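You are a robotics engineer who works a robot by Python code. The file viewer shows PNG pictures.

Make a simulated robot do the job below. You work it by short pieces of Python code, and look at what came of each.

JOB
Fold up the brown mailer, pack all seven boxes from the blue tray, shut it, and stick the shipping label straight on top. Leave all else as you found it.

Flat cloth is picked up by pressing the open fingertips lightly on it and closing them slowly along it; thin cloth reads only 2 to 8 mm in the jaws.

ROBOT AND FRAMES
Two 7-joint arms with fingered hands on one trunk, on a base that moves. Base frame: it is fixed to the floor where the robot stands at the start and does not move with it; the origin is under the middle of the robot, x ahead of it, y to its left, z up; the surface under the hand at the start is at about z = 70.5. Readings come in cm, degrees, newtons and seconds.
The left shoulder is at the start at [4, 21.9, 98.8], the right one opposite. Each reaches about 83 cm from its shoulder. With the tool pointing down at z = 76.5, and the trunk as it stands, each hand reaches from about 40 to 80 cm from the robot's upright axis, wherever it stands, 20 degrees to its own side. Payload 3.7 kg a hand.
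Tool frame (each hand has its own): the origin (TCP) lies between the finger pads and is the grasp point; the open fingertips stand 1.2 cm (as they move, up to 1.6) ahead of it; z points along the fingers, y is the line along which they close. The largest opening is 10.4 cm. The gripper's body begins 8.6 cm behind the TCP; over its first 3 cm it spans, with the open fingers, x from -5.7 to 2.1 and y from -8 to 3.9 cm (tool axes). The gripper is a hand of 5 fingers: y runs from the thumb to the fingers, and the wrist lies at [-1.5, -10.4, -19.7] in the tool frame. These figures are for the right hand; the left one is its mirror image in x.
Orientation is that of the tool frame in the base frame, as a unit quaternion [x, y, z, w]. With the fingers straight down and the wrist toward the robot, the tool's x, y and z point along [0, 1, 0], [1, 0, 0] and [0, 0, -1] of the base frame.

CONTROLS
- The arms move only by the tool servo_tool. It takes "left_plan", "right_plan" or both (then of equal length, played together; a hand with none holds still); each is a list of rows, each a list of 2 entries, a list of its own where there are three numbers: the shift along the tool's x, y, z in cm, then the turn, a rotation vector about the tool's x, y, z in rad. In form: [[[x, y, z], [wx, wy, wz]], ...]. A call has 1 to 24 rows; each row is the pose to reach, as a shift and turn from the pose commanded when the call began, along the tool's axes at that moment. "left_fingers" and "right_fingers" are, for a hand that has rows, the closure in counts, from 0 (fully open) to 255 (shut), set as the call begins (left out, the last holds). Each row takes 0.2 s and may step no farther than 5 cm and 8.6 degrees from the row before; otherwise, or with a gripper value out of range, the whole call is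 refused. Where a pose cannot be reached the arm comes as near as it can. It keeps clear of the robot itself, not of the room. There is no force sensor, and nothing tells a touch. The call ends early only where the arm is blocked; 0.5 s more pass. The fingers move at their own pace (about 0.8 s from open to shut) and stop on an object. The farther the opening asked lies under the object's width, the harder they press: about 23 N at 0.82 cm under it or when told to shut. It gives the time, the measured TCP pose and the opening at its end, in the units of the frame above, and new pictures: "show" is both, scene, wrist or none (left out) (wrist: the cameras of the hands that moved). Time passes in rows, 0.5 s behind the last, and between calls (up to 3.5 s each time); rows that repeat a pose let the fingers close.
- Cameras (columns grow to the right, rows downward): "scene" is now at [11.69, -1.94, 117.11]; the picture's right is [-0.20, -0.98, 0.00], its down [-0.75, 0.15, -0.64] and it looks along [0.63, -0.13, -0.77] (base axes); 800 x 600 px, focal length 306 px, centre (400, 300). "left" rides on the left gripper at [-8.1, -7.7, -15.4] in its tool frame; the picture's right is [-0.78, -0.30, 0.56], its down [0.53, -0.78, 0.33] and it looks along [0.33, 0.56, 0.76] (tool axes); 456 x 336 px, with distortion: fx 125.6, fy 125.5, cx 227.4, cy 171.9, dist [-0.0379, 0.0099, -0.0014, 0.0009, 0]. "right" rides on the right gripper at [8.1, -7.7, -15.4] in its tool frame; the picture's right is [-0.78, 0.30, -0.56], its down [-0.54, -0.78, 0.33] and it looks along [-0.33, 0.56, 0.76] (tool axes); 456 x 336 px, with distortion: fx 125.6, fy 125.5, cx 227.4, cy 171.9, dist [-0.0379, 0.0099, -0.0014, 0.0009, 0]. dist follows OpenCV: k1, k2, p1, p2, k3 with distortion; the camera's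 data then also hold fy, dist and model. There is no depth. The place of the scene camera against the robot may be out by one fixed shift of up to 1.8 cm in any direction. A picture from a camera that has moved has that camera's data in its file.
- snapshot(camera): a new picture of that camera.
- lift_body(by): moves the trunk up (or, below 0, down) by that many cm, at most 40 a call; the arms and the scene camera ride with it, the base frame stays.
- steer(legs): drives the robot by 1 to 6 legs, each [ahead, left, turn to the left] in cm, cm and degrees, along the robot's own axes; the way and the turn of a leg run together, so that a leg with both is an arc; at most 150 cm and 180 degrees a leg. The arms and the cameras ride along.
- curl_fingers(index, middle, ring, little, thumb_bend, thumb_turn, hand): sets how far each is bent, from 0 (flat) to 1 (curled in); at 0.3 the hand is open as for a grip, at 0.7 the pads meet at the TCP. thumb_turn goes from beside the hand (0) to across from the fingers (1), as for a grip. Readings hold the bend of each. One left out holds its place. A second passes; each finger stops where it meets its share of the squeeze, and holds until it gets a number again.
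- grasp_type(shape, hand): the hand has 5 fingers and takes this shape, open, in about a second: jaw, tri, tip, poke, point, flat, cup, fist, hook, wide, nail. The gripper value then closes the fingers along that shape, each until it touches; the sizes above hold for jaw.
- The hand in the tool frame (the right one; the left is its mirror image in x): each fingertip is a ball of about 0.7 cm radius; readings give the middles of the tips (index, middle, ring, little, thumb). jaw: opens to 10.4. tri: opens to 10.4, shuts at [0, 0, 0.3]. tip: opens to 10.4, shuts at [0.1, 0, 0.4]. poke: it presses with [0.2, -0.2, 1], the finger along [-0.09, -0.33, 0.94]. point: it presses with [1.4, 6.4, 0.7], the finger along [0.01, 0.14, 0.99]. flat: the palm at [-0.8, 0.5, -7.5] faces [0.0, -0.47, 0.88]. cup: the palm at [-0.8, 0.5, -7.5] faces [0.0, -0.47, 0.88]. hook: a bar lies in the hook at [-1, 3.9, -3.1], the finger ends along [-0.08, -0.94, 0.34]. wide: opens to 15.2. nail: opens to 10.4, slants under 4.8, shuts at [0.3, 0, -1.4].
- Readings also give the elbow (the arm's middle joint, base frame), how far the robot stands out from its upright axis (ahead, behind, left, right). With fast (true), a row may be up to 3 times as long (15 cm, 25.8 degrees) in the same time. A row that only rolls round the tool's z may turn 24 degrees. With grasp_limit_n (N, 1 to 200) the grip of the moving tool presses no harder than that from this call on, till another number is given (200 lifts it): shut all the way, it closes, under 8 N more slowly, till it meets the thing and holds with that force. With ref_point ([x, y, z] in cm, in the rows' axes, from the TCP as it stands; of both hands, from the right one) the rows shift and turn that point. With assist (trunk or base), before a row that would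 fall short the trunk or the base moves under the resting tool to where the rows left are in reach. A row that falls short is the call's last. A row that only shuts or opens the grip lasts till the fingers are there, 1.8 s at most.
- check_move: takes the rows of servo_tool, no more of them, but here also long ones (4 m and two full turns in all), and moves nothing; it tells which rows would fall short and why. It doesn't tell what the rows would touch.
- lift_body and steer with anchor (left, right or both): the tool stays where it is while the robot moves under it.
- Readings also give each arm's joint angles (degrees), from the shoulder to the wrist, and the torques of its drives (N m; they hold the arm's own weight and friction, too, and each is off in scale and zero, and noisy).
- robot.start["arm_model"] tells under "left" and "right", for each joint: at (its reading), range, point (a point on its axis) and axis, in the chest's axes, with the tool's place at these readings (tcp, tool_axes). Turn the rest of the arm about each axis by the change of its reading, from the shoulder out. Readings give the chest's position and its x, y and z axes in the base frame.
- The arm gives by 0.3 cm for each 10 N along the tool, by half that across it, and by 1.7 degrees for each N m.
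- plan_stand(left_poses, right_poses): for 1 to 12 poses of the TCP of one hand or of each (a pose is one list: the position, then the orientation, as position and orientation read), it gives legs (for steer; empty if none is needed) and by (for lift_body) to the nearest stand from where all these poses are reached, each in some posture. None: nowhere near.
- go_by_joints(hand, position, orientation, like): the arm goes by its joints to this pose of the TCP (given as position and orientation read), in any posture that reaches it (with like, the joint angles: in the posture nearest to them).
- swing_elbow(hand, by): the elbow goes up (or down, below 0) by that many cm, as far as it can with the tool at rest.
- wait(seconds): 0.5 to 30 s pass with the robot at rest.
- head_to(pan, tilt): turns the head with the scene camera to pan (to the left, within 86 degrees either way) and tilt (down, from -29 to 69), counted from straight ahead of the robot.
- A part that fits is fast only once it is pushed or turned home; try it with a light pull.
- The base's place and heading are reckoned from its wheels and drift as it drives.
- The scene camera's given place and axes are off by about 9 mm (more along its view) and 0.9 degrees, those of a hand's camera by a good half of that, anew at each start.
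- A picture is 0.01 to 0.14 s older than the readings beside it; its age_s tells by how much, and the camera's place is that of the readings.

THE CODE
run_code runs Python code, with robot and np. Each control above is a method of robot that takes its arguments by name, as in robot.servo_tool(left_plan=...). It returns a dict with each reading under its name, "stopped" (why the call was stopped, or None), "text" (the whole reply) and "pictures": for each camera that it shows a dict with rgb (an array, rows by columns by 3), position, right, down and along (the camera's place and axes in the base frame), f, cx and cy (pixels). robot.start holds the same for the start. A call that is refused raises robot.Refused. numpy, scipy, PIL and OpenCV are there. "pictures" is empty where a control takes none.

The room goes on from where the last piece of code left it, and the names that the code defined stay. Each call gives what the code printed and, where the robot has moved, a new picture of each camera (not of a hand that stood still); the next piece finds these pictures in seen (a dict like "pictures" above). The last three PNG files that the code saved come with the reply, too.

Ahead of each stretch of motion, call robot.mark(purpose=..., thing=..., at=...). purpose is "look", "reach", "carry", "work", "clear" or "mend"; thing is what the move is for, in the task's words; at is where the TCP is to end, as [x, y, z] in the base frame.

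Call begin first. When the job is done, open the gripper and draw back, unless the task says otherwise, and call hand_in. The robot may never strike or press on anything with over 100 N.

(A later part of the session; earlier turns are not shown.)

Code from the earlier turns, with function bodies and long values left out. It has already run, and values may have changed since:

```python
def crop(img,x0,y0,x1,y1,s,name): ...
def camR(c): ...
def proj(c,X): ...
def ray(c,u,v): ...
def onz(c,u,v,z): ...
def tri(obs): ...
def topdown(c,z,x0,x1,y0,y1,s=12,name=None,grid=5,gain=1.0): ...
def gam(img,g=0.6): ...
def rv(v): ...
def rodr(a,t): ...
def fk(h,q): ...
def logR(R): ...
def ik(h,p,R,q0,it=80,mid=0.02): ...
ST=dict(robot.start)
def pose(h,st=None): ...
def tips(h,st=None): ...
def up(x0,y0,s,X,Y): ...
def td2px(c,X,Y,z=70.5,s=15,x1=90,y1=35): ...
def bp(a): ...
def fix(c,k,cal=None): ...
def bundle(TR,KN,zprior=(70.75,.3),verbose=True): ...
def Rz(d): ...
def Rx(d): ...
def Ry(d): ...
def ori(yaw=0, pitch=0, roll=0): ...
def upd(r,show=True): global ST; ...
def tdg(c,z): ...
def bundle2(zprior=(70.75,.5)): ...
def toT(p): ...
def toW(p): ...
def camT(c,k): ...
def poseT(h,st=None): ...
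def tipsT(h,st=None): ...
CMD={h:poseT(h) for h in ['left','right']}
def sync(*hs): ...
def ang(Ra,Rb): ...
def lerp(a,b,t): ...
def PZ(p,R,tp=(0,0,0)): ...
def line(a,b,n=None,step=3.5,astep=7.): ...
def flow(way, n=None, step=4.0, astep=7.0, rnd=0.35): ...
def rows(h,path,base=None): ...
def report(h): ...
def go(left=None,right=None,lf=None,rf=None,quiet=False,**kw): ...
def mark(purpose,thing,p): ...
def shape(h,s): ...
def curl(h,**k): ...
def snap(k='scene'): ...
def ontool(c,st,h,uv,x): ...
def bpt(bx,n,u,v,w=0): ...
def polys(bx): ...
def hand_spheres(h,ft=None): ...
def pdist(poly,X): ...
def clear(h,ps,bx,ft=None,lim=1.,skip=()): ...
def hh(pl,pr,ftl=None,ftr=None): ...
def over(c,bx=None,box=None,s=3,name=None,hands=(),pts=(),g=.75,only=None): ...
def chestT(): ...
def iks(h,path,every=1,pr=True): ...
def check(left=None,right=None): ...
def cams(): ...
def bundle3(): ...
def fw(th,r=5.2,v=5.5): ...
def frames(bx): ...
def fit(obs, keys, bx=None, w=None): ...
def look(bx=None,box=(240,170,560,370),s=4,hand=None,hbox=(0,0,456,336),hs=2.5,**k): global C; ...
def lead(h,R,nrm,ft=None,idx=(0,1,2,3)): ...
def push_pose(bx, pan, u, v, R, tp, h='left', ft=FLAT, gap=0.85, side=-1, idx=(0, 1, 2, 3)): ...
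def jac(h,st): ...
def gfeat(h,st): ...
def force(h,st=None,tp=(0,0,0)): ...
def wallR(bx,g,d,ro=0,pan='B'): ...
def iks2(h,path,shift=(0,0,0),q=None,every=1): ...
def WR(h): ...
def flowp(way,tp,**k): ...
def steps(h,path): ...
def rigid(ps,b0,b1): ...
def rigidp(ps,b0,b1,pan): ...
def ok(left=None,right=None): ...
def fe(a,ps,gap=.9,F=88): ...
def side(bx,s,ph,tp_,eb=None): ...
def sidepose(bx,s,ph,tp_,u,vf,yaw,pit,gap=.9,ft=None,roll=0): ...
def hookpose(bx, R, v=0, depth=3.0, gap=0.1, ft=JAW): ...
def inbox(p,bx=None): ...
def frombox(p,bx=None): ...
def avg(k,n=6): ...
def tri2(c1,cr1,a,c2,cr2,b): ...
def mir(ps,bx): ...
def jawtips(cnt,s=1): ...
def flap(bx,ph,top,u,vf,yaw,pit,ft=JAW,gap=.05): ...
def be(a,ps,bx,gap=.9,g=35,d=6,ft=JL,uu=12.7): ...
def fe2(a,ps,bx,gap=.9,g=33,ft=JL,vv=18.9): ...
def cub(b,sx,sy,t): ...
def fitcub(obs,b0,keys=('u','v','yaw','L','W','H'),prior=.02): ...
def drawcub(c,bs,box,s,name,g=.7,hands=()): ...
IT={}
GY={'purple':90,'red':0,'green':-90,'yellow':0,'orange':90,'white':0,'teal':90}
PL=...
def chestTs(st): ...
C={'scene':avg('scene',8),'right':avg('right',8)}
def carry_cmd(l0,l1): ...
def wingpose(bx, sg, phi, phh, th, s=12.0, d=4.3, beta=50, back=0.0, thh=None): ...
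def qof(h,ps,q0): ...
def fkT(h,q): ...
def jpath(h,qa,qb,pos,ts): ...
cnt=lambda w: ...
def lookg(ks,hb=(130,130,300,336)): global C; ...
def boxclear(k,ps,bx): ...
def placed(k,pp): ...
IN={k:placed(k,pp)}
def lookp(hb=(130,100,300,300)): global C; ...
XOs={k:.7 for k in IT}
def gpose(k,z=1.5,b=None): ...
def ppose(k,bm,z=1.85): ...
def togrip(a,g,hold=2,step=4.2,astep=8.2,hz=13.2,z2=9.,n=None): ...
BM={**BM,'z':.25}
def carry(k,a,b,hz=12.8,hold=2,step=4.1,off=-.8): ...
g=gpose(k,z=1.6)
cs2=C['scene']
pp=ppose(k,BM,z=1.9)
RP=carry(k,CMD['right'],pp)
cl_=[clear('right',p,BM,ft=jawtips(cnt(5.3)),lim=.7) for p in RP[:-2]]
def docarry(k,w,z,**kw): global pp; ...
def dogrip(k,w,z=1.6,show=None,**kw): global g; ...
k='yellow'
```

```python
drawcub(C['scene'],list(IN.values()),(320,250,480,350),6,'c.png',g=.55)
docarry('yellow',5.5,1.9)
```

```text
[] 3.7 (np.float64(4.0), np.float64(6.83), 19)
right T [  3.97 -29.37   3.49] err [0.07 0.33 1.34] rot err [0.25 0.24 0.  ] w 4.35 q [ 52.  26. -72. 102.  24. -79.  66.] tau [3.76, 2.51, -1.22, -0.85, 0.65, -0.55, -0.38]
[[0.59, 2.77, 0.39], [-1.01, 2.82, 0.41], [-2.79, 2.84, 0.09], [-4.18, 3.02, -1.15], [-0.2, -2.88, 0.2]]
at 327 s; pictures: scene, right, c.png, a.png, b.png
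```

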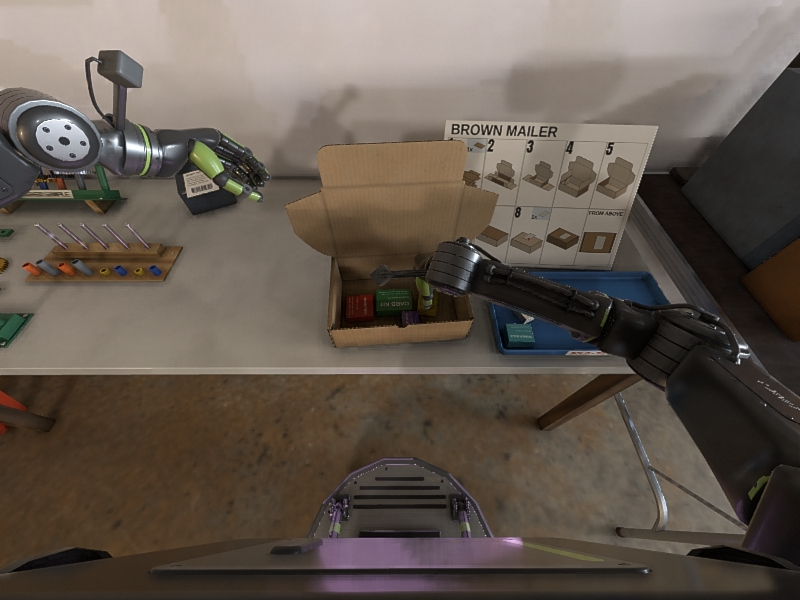

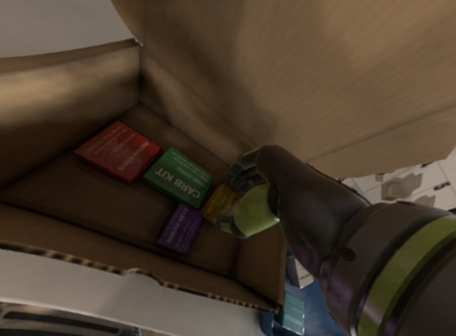

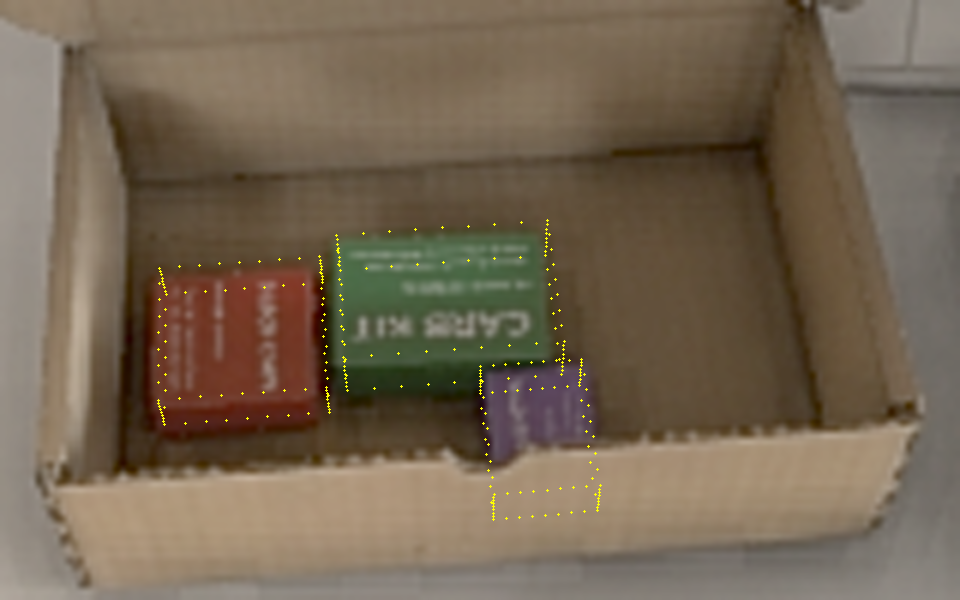

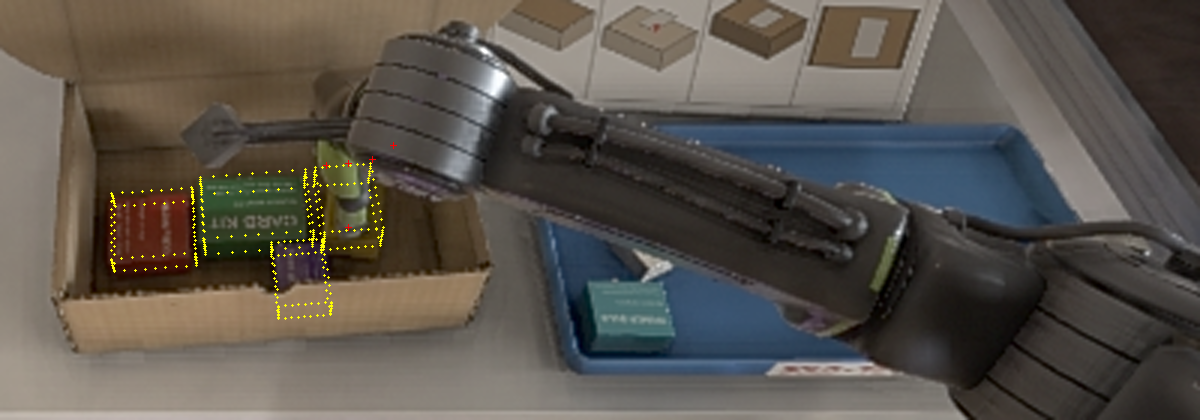

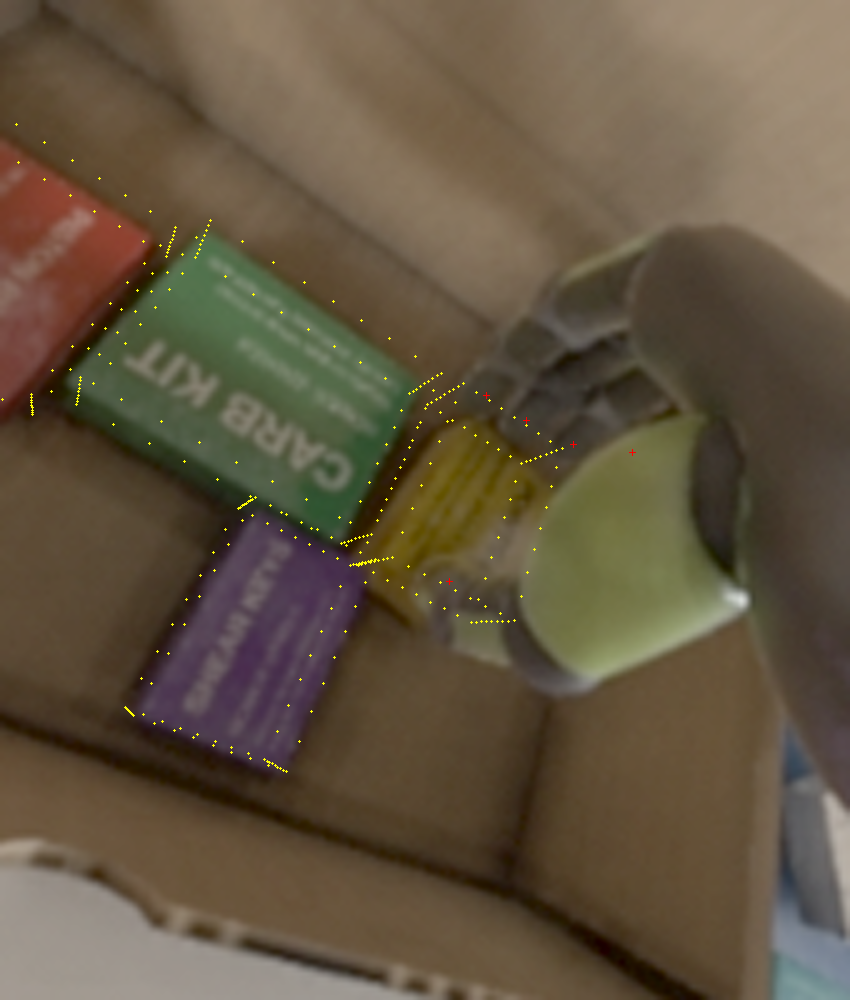

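```python
C={'scene':avg('scene',8),'right':avg('right',8),'left':avg('left',8)}
over(C['scene'],None,(385,265,475,340),11,'a.png',g=.5,hands=['right'])
over(C['right'],None,(170,150,280,270),9,'b.png',g=.5,hands=['right'])
over(C['left'],None,(250,190,380,300),8,'c.png',g=.5,hands=['right'])
print(force('right'),inbox(tipsT('right'),BM))
```

```text
[  2.76   0.3  -24.  ] [[ 3.77 -4.79  2.84]
 [ 3.82 -6.39  2.81]
 [ 3.84 -8.17  3.13]
 [ 4.02 -9.56  4.36]
 [-1.88 -5.58  3.05]]
at 327 s; pictures: a.png, b.png, c.png
```

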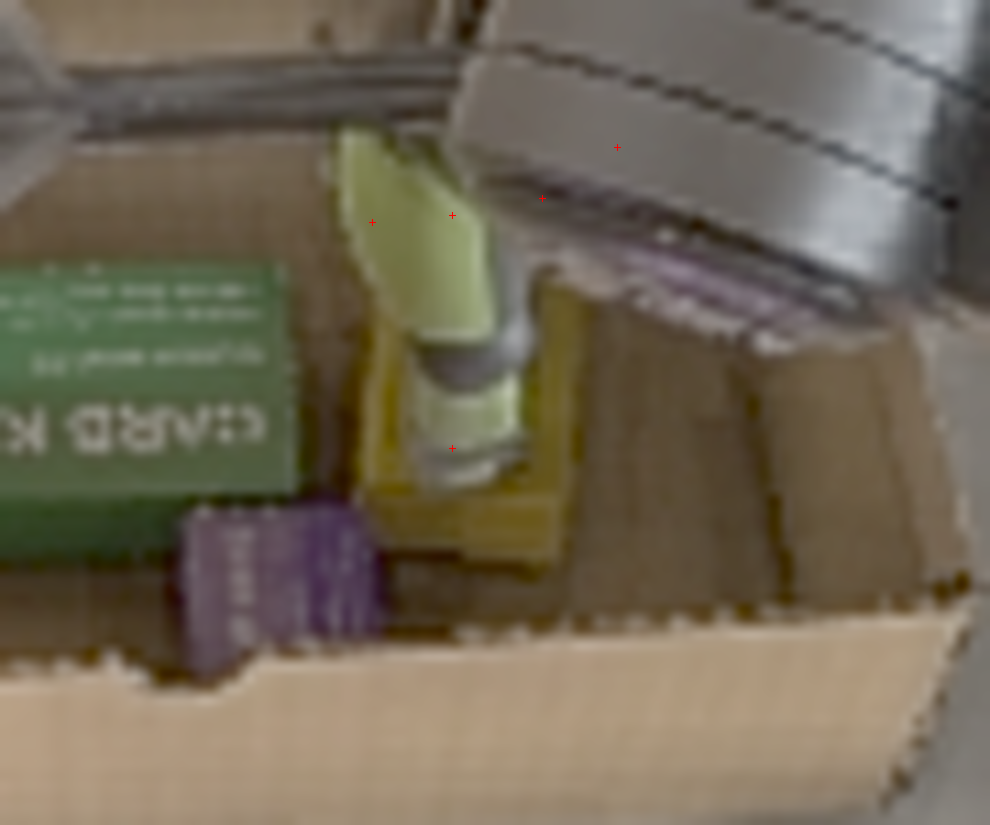

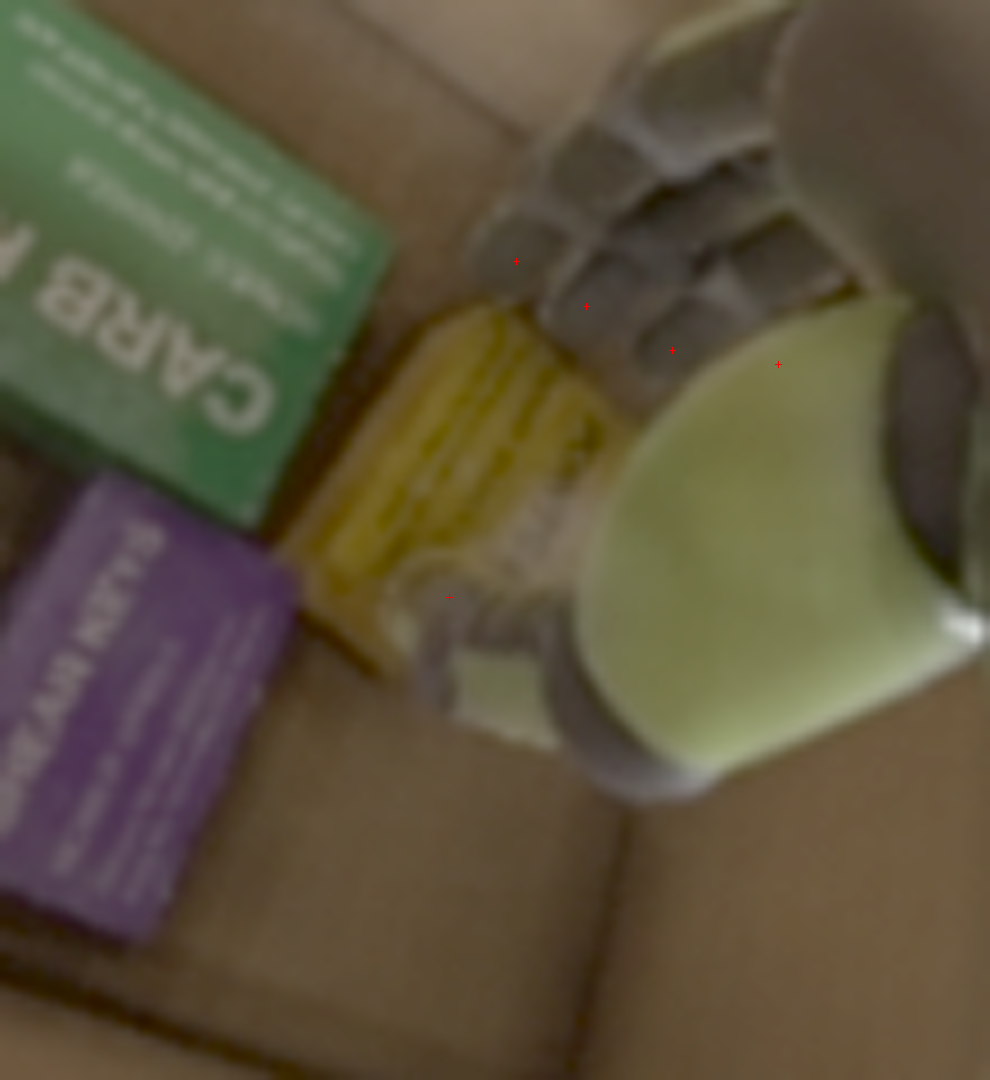

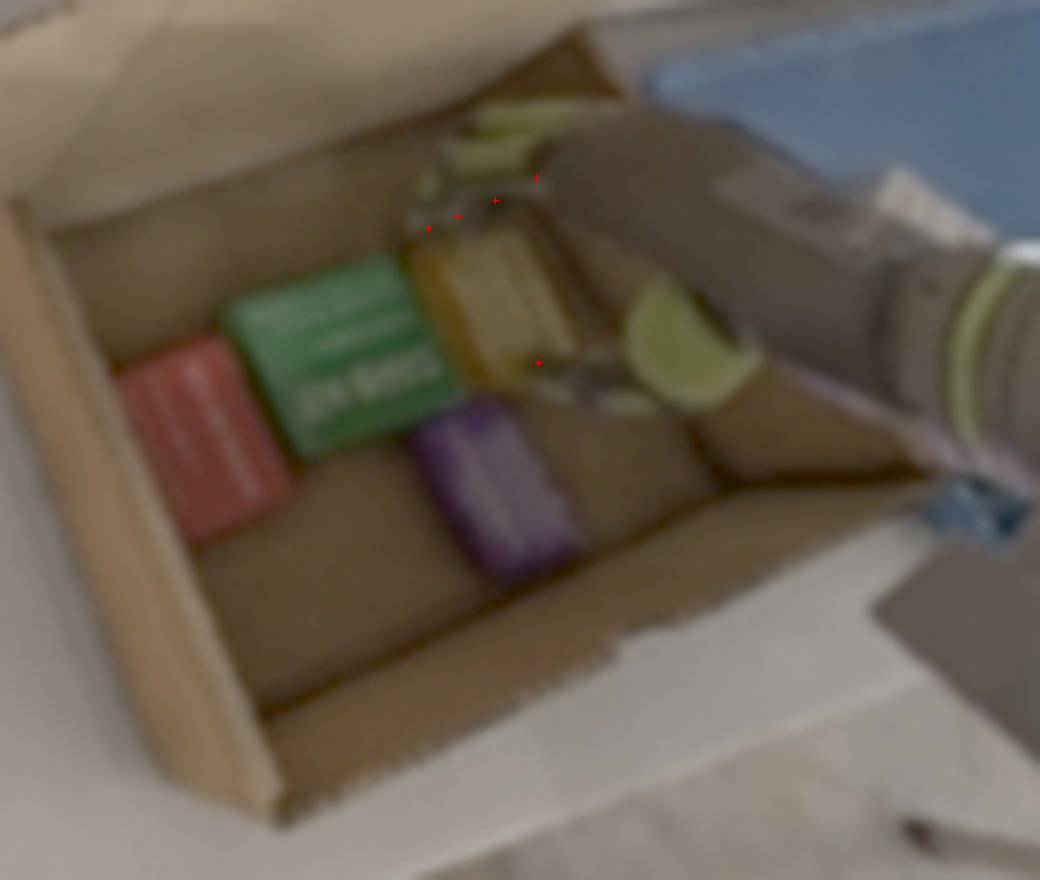

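```python
k='orange';dogrip(k,4.2,z=1.4,hold=0)
drawcub(C['scene'],list(IN.values()),(320,250,480,350),6,'c.png',g=.55)
```

```text
[] (np.float64(4.12), np.float64(3.49), 18)
right T [ -3.65 -76.75   1.38] err [-0.03 -0.09 -0.02] rot err [ 0.36  0.21 -0.17] w 4.3 q [ 34.  77. -55.  67. 128. -53. -79.] tau [7.33, 11.86, 5.38, 0.39, 0.58, 0.15, -0.18]
at 331 s; pictures: scene, right, a.png, b.png, c.png
```

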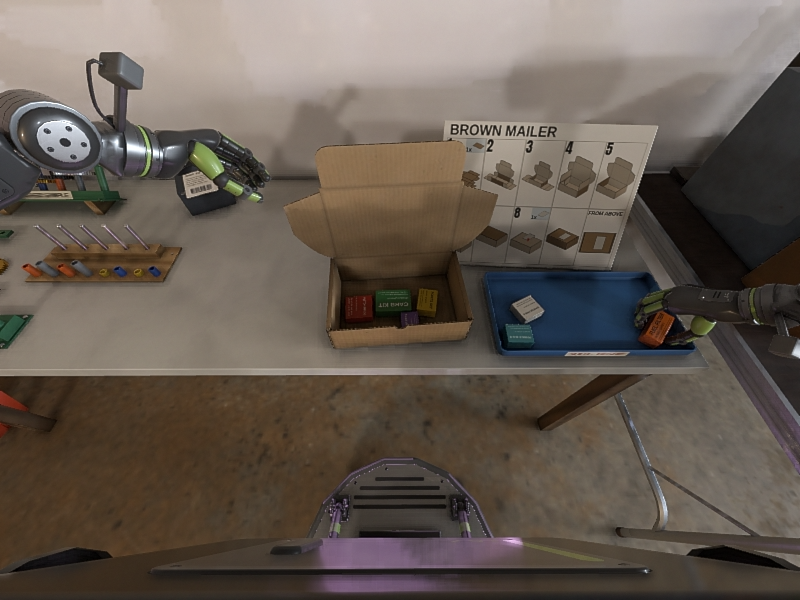

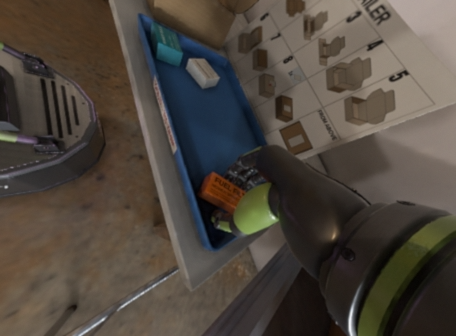

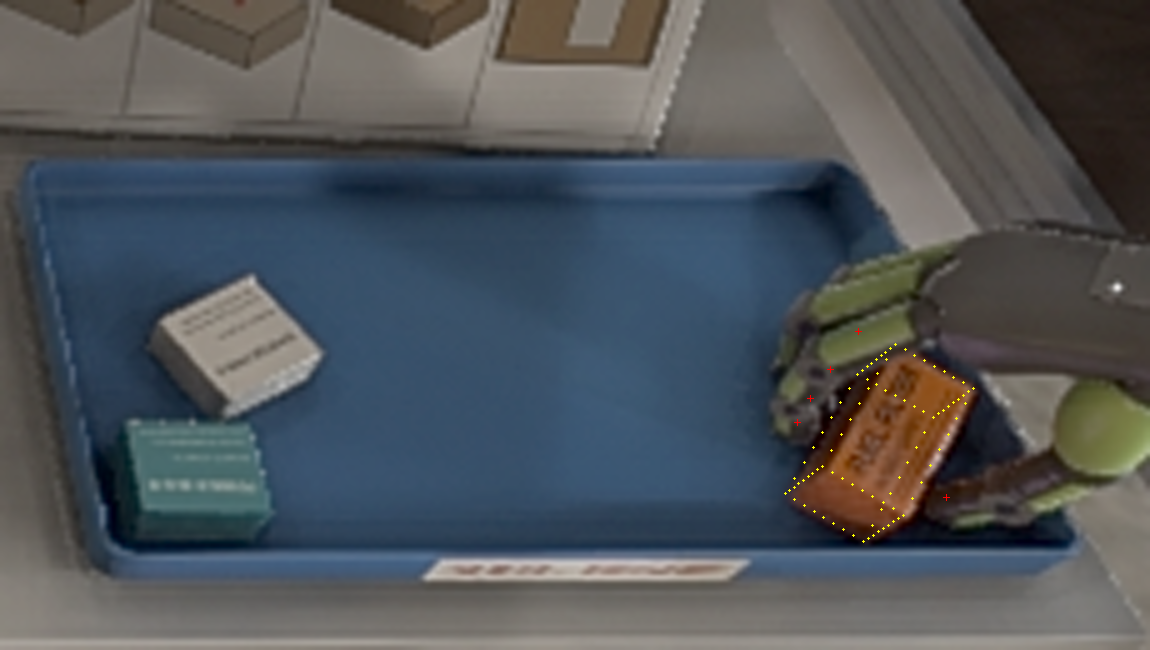

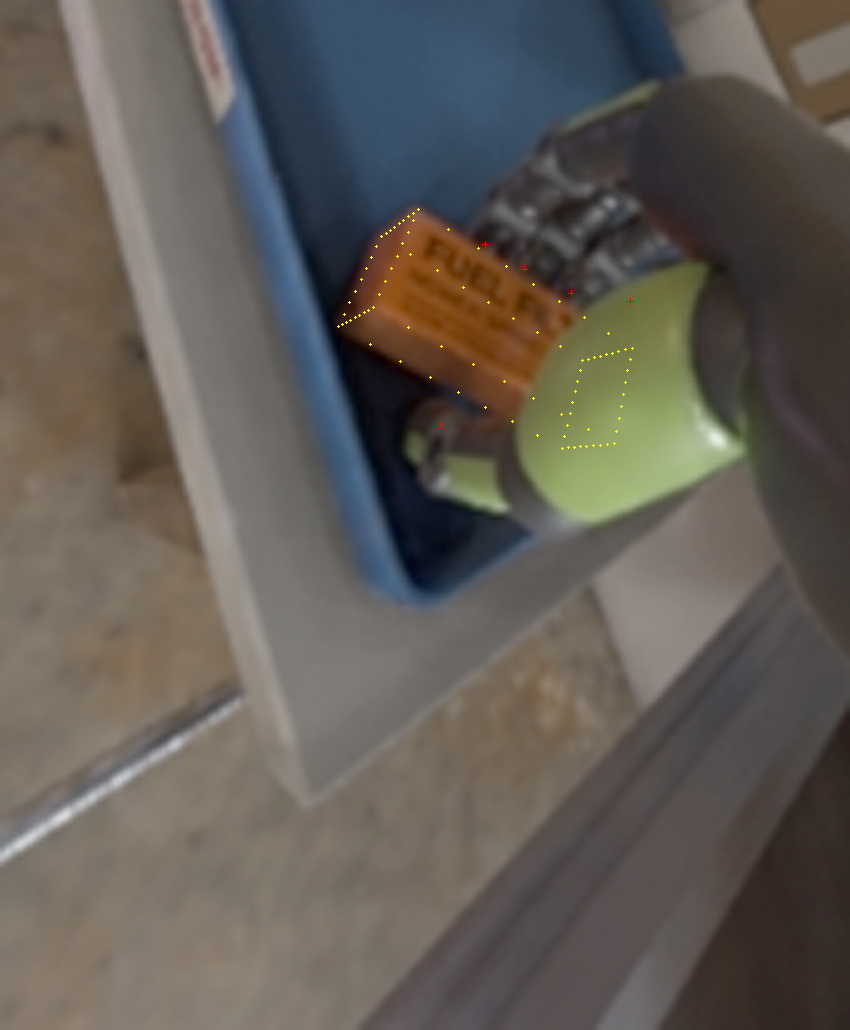

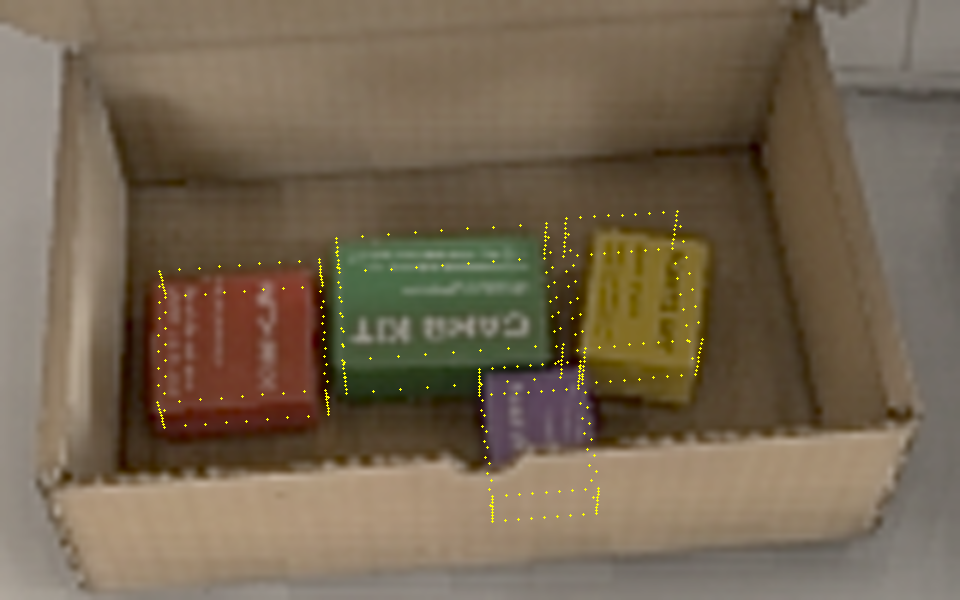

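```python
PL['orange']=(.85,0.7,0,'green')
def docarry(k,w,z,gl=15,**kw):
    global pp
    pp=ppose(k,BM,z=z);RP=carry(k,CMD['right'],pp,**kw)
    cl_=[clear('right',p,BM,ft=jawtips(cnt(w)),lim=.7) for p in RP[4:-2]];print([c for c in cl_ if c],min(boxclear(k,p,BM) for p in RP),steps('right',RP))
    if ok(None,RP) and not any(cl_):
        mark('carry',k+' box',pp[0])
        go(None,RP,rf=cnt(w-1.5),grasp_limit_n=gl)
        print(ST['right_fingertips'])
        IN[k]=placed(k,pp);lookp()
docarry('orange',2.9,1.7,hold=3)
```

```text
[] 4.0 (np.float64(3.96), np.float64(2.9), 23)
right T [  3.31 -22.62   4.2 ] err [0.06 0.   0.12] rot err [ 0.24 -0.25  0.  ] w 2.6 q [ 54.  16. -75.  98.  21. -84.  70.] tau [12.54, -0.46, 5.71, 3.77, -0.66, 0.29, -0.2]
[[0.64, 1.99, 0.4], [-1.13, 1.88, 0.32], [-2.72, 1.7, 0.01], [-4.19, 1.76, -1.2], [-0.03, -1.96, 0.33]]
at 337 s; pictures: scene, right, a.png, b.png
```

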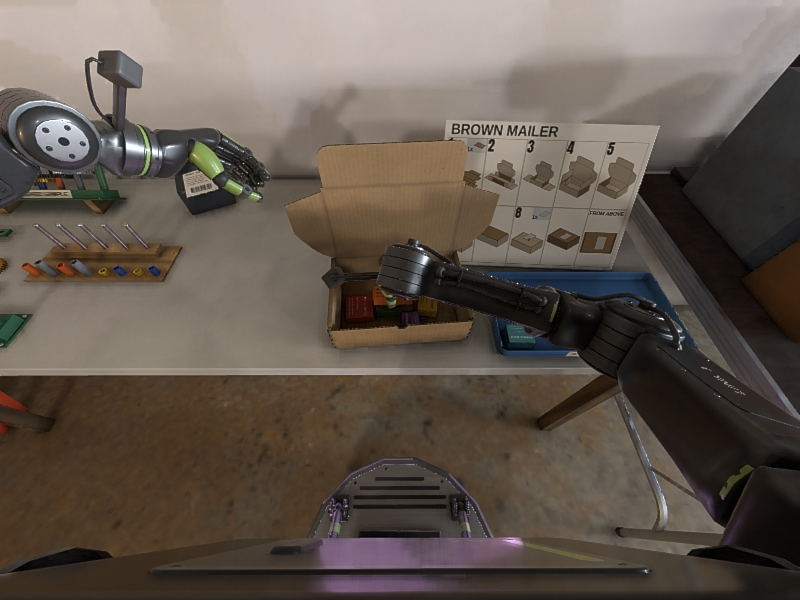

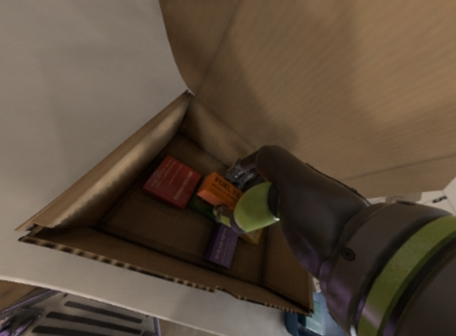

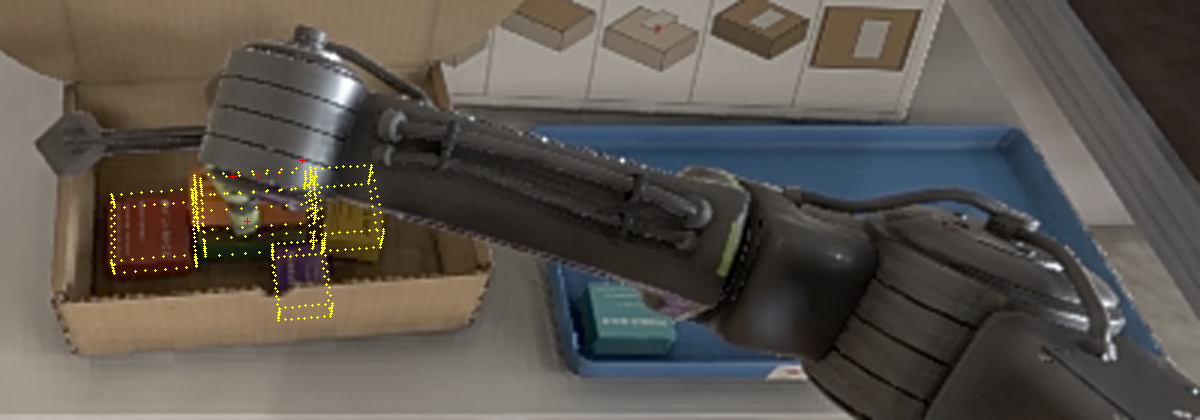

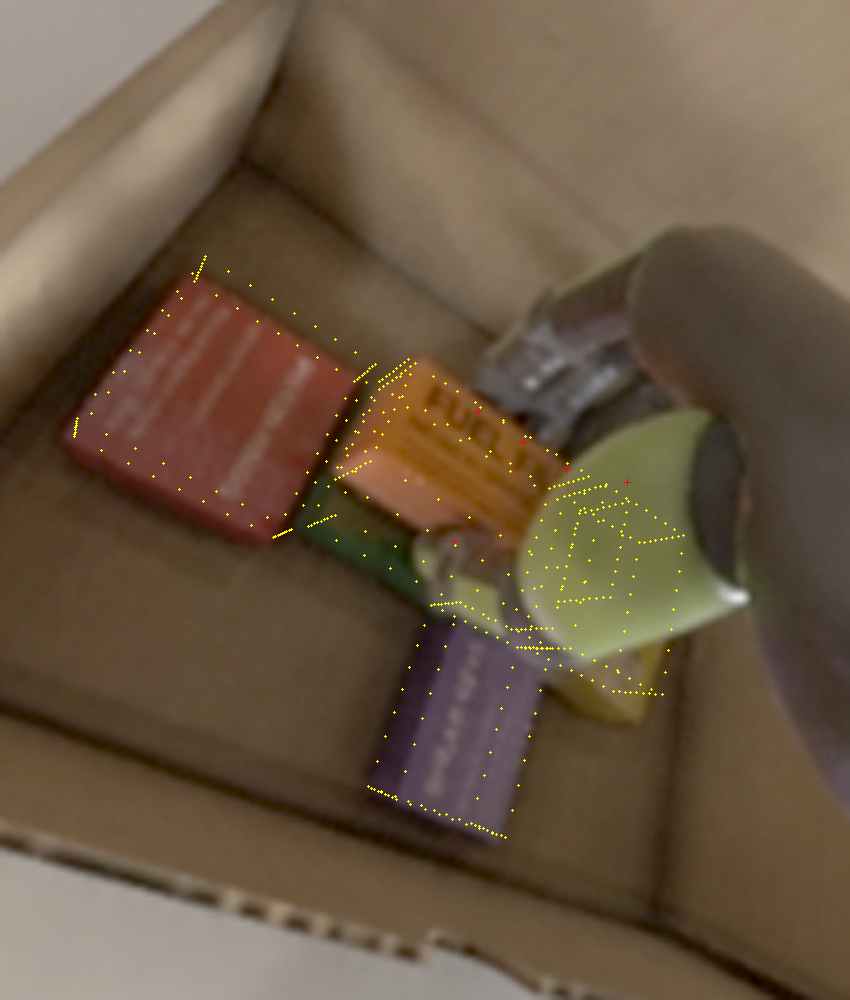

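```python
k='white';XOs[k]=.3;dogrip(k,5.4,z=1.4,show=['white','teal'])
drawcub(C['scene'],list(IN.values()),(320,250,480,350),6,'c.png',g=.55)
```

```text
[] (np.float64(3.84), np.float64(2.96), 16)
right T [  1.46 -51.41   1.41] err [-0.04  0.08  0.01] rot err [ 0.19 -0.13 -0.34] w 5.36 q [ 42.  64. -64. 105.  55. -42.  18.] tau [9.78, 6.7, 6.38, 2.15, -0.14, 0.55, -0.15]
at 342 s; pictures: scene, right, a.png, b.png, c.png
```

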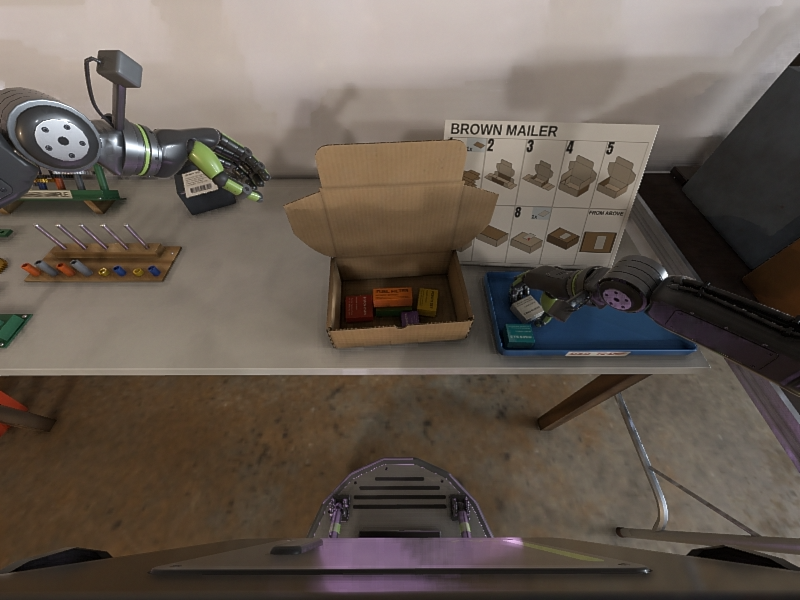

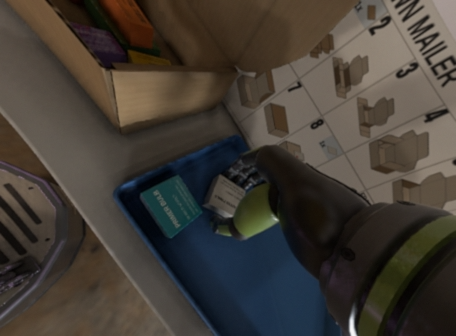

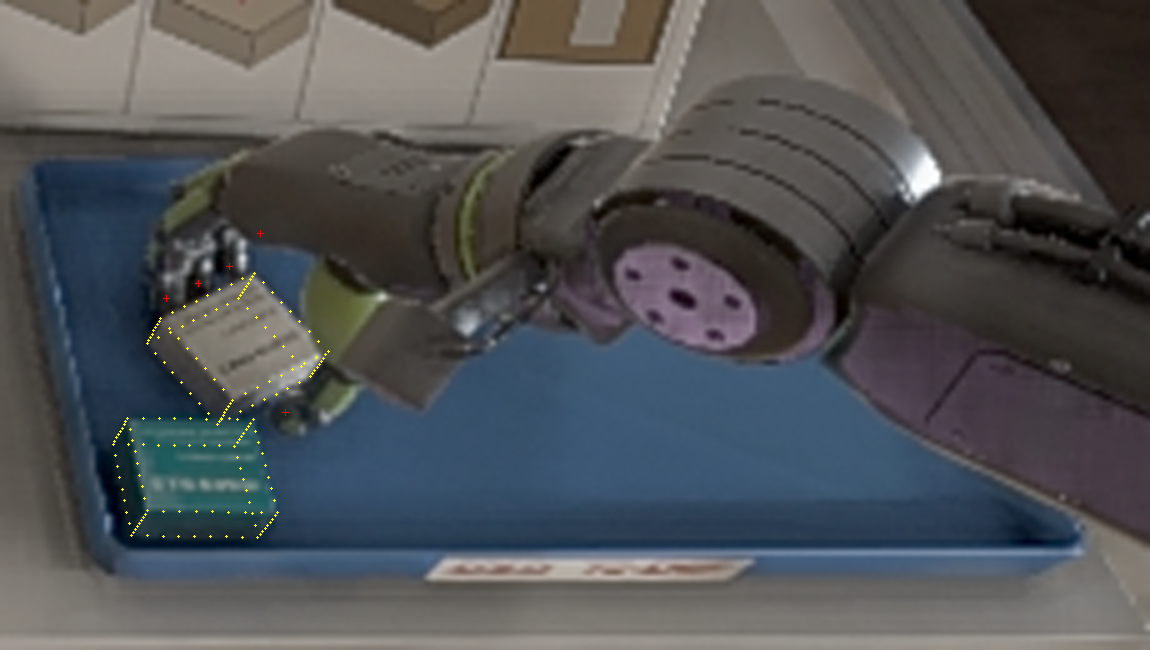

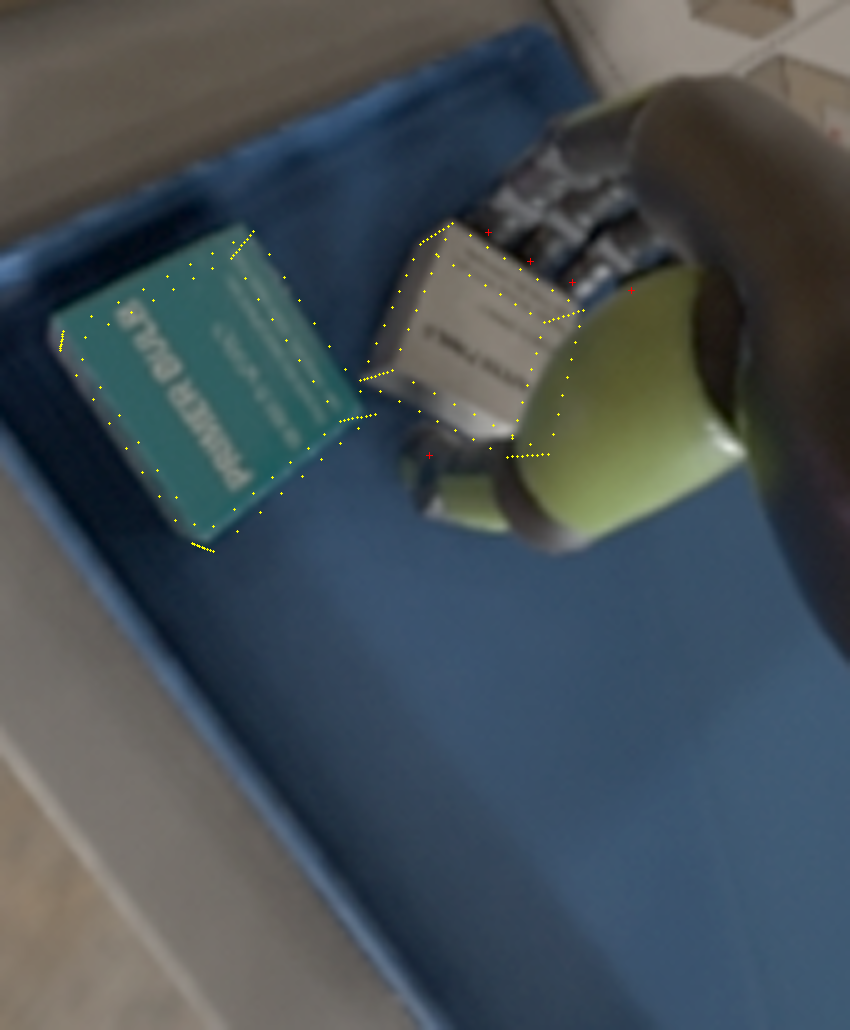

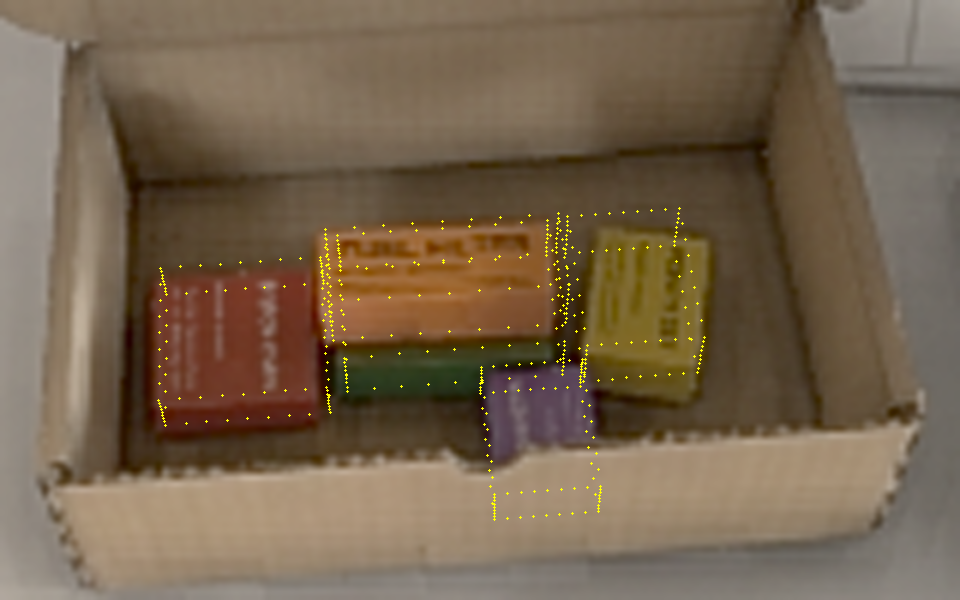

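```python
PL['white']=(.85,8.3,0,'red');IT['red']['H']=1.72
docarry('white',4.4,1.8,hold=3)
```

```text
[] 1.5 (np.float64(3.84), np.float64(2.21), 19)
right T [  2.72 -15.32   4.02] err [0.08 0.13 0.25] rot err [0.   0.   0.16] w 3.9 q [ 56.   4. -79.  88.  20. -85.  74.] tau [12.89, -1.82, 5.45, 3.69, -0.64, 0.19, -0.19]
[[0.67, 2.69, 0.41], [-1.03, 2.73, 0.35], [-2.77, 2.6, 0.03], [-4.18, 2.47, -1.2], [0.0, -2.74, 0.28]]
at 347 s; pictures: scene, right, a.png, b.png
```

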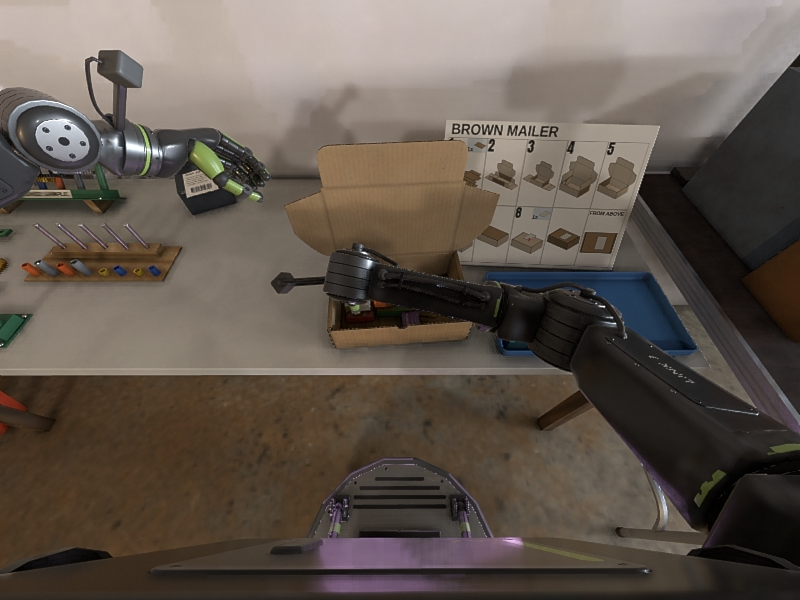

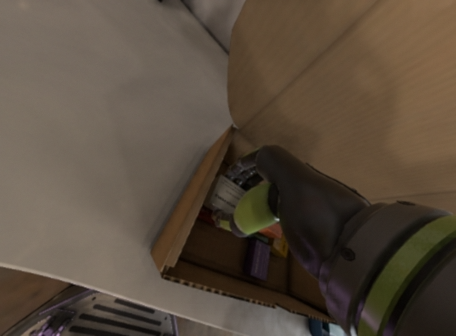

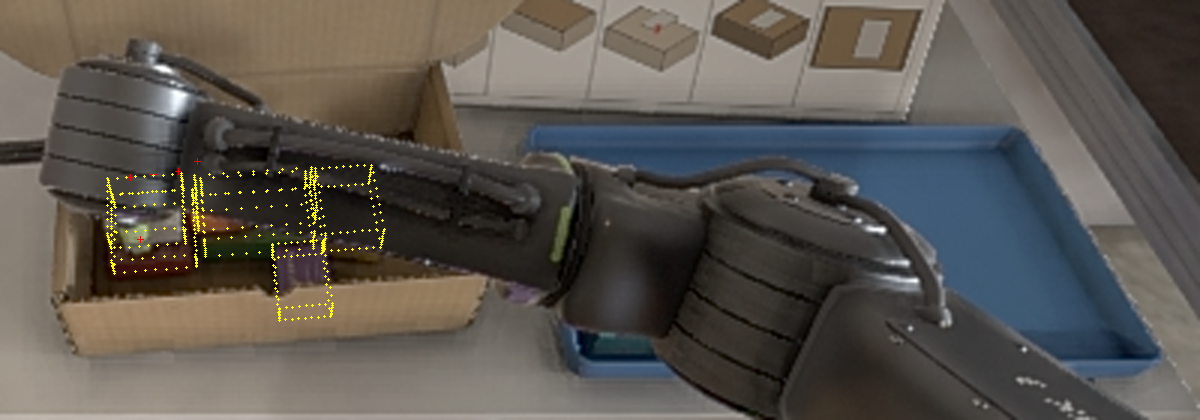

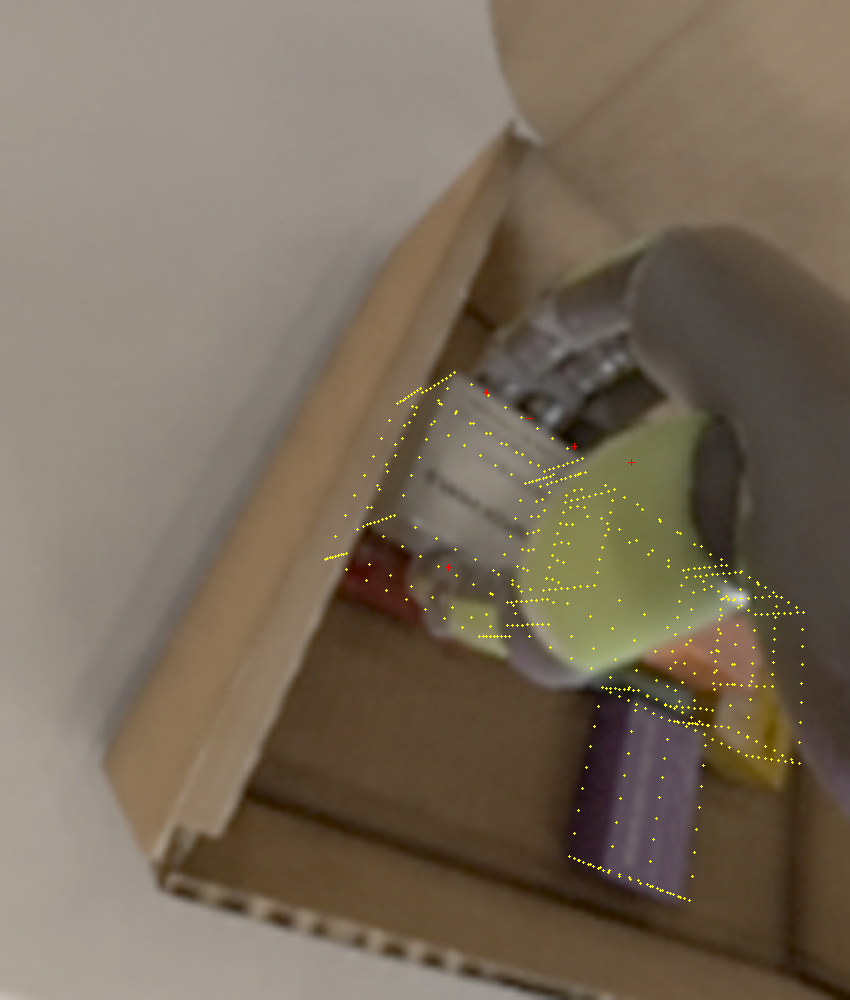

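```python
k='teal';XOs[k]=.3;w=6.2
Rg=ori(IT[k]['yaw']+90,0);tipm=jawtips(cnt(w))[1]*[0,1,1];print(jawtips(cnt(w)))
u0=IT[k]['u']-.3+.07
P1=PZ([u0,-45.27,2.3],Rg,tipm);P2=PZ([u0,-46.15,2.2],Rg,tipm);P3=PZ([u0,-45.8,1.05],Rg,tipm)
RP=togrip(CMD['right'],P1,hz=13.5,z2=11.5)+[P1,lerp(P1,P2,.55),P2,P2,lerp(P2,P3,.6),P3]
cl_=[clear('right',p,BM,ft=jawtips(cnt(w)),lim=1) for p in RP[3:-2]];print([c for c in cl_ if c],steps('right',RP),[p[0].round(1) for p in RP])
print(ok(None,RP))
```

```text
[[ 0.6   3.77  0.37]
 [-1.07  3.78  0.38]
 [-2.76  3.84  0.  ]
 [-4.26  3.8  -1.62]
 [ 0.   -3.87  0.24]]
[] (np.float64(4.01), np.float64(7.84), 25) [array([  2.6, -15.4,   3.8]), array([  2.6, -15.4,   3.8]), array([  2.6, -15.4,   6.6]), array([  2.6, -15.5,  10.6]), array([  2.1, -17.7,  13.2]), array([  1.4, -20.9,  13.7]), array([  0.7, -24. ,  13.8]), array([ -0. , -27.1,  13.8]), array([ -0.7, -30.3,  13.9]), array([ -1.4, -33.4,  13.7]), array([ -2.2, -36.6,  13.4]), array([ -2.9, -39.7,  12.9]), array([ -3.6, -42.8,  12.4]), array([ -4.3, -46. ,  11.9]), array([ -5. , -48.9,  10.1]), array([ -5. , -49.1,   6.7]), array([ -5. , -49.1,   4.9]), array([ -5. , -49.1,   3.4]), array([ -5. , -49.1,   2.7]), array([ -5. , -49.1,   2.7]), array([ -5. , -49.5,   2.6]), array([ -5. , -49.9,   2.6]), array([ -5. , -49.9,   2.6]), array([ -5. , -49.7,   1.9]), array([ -5. , -49.6,   1.4])]
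True
at 347 s; pictures: scene
```

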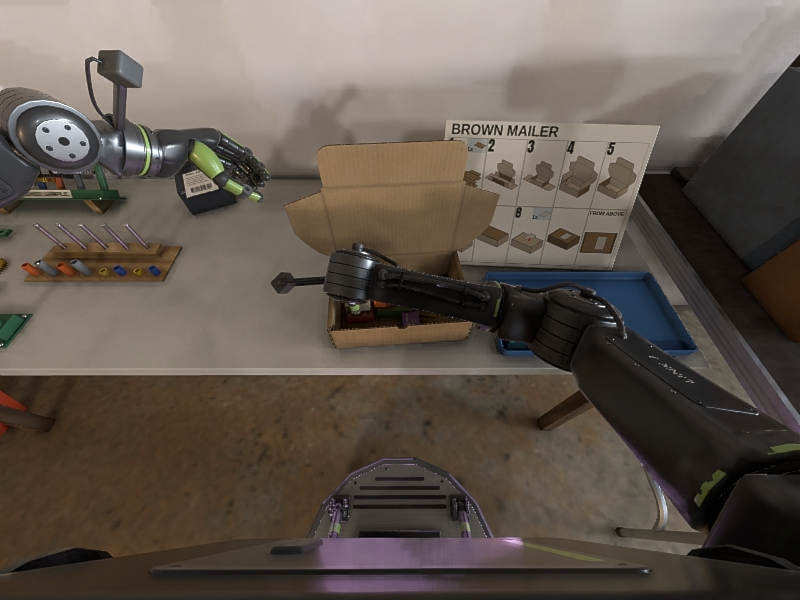

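```python
mark('reach','teal box',P1[0])
go(None,RP[:19],rf=cnt(w))
lookg(['teal'],hb=(160,130,290,270))
drawcub(C['scene'],[IT['teal']],(485,300,570,365),12,'a.png',hands=['right'])
over(C['scene'],None,(320,250,480,350),6,'c.png',g=.55);print(tipsT('right'))
```

```text
right T [ -5.03 -49.06   2.87] err [-0.03 -0.01  0.19] rot err [ 0.34 -0.03  0.12] w 6.02 q [ 45.  62. -62.  98. 103. -62. -68.] tau [9.56, 7.05, 6.09, 2.47, 0.64, 0.26, -0.16]
[[ -5.53 -45.25   2.45]
 [ -3.81 -45.33   2.48]
 [ -2.18 -45.27   2.93]
 [ -0.78 -45.12   4.16]
 [ -5.1  -52.99   2.6 ]]
at 352 s; pictures: scene, right, b.png, a.png, c.png
```

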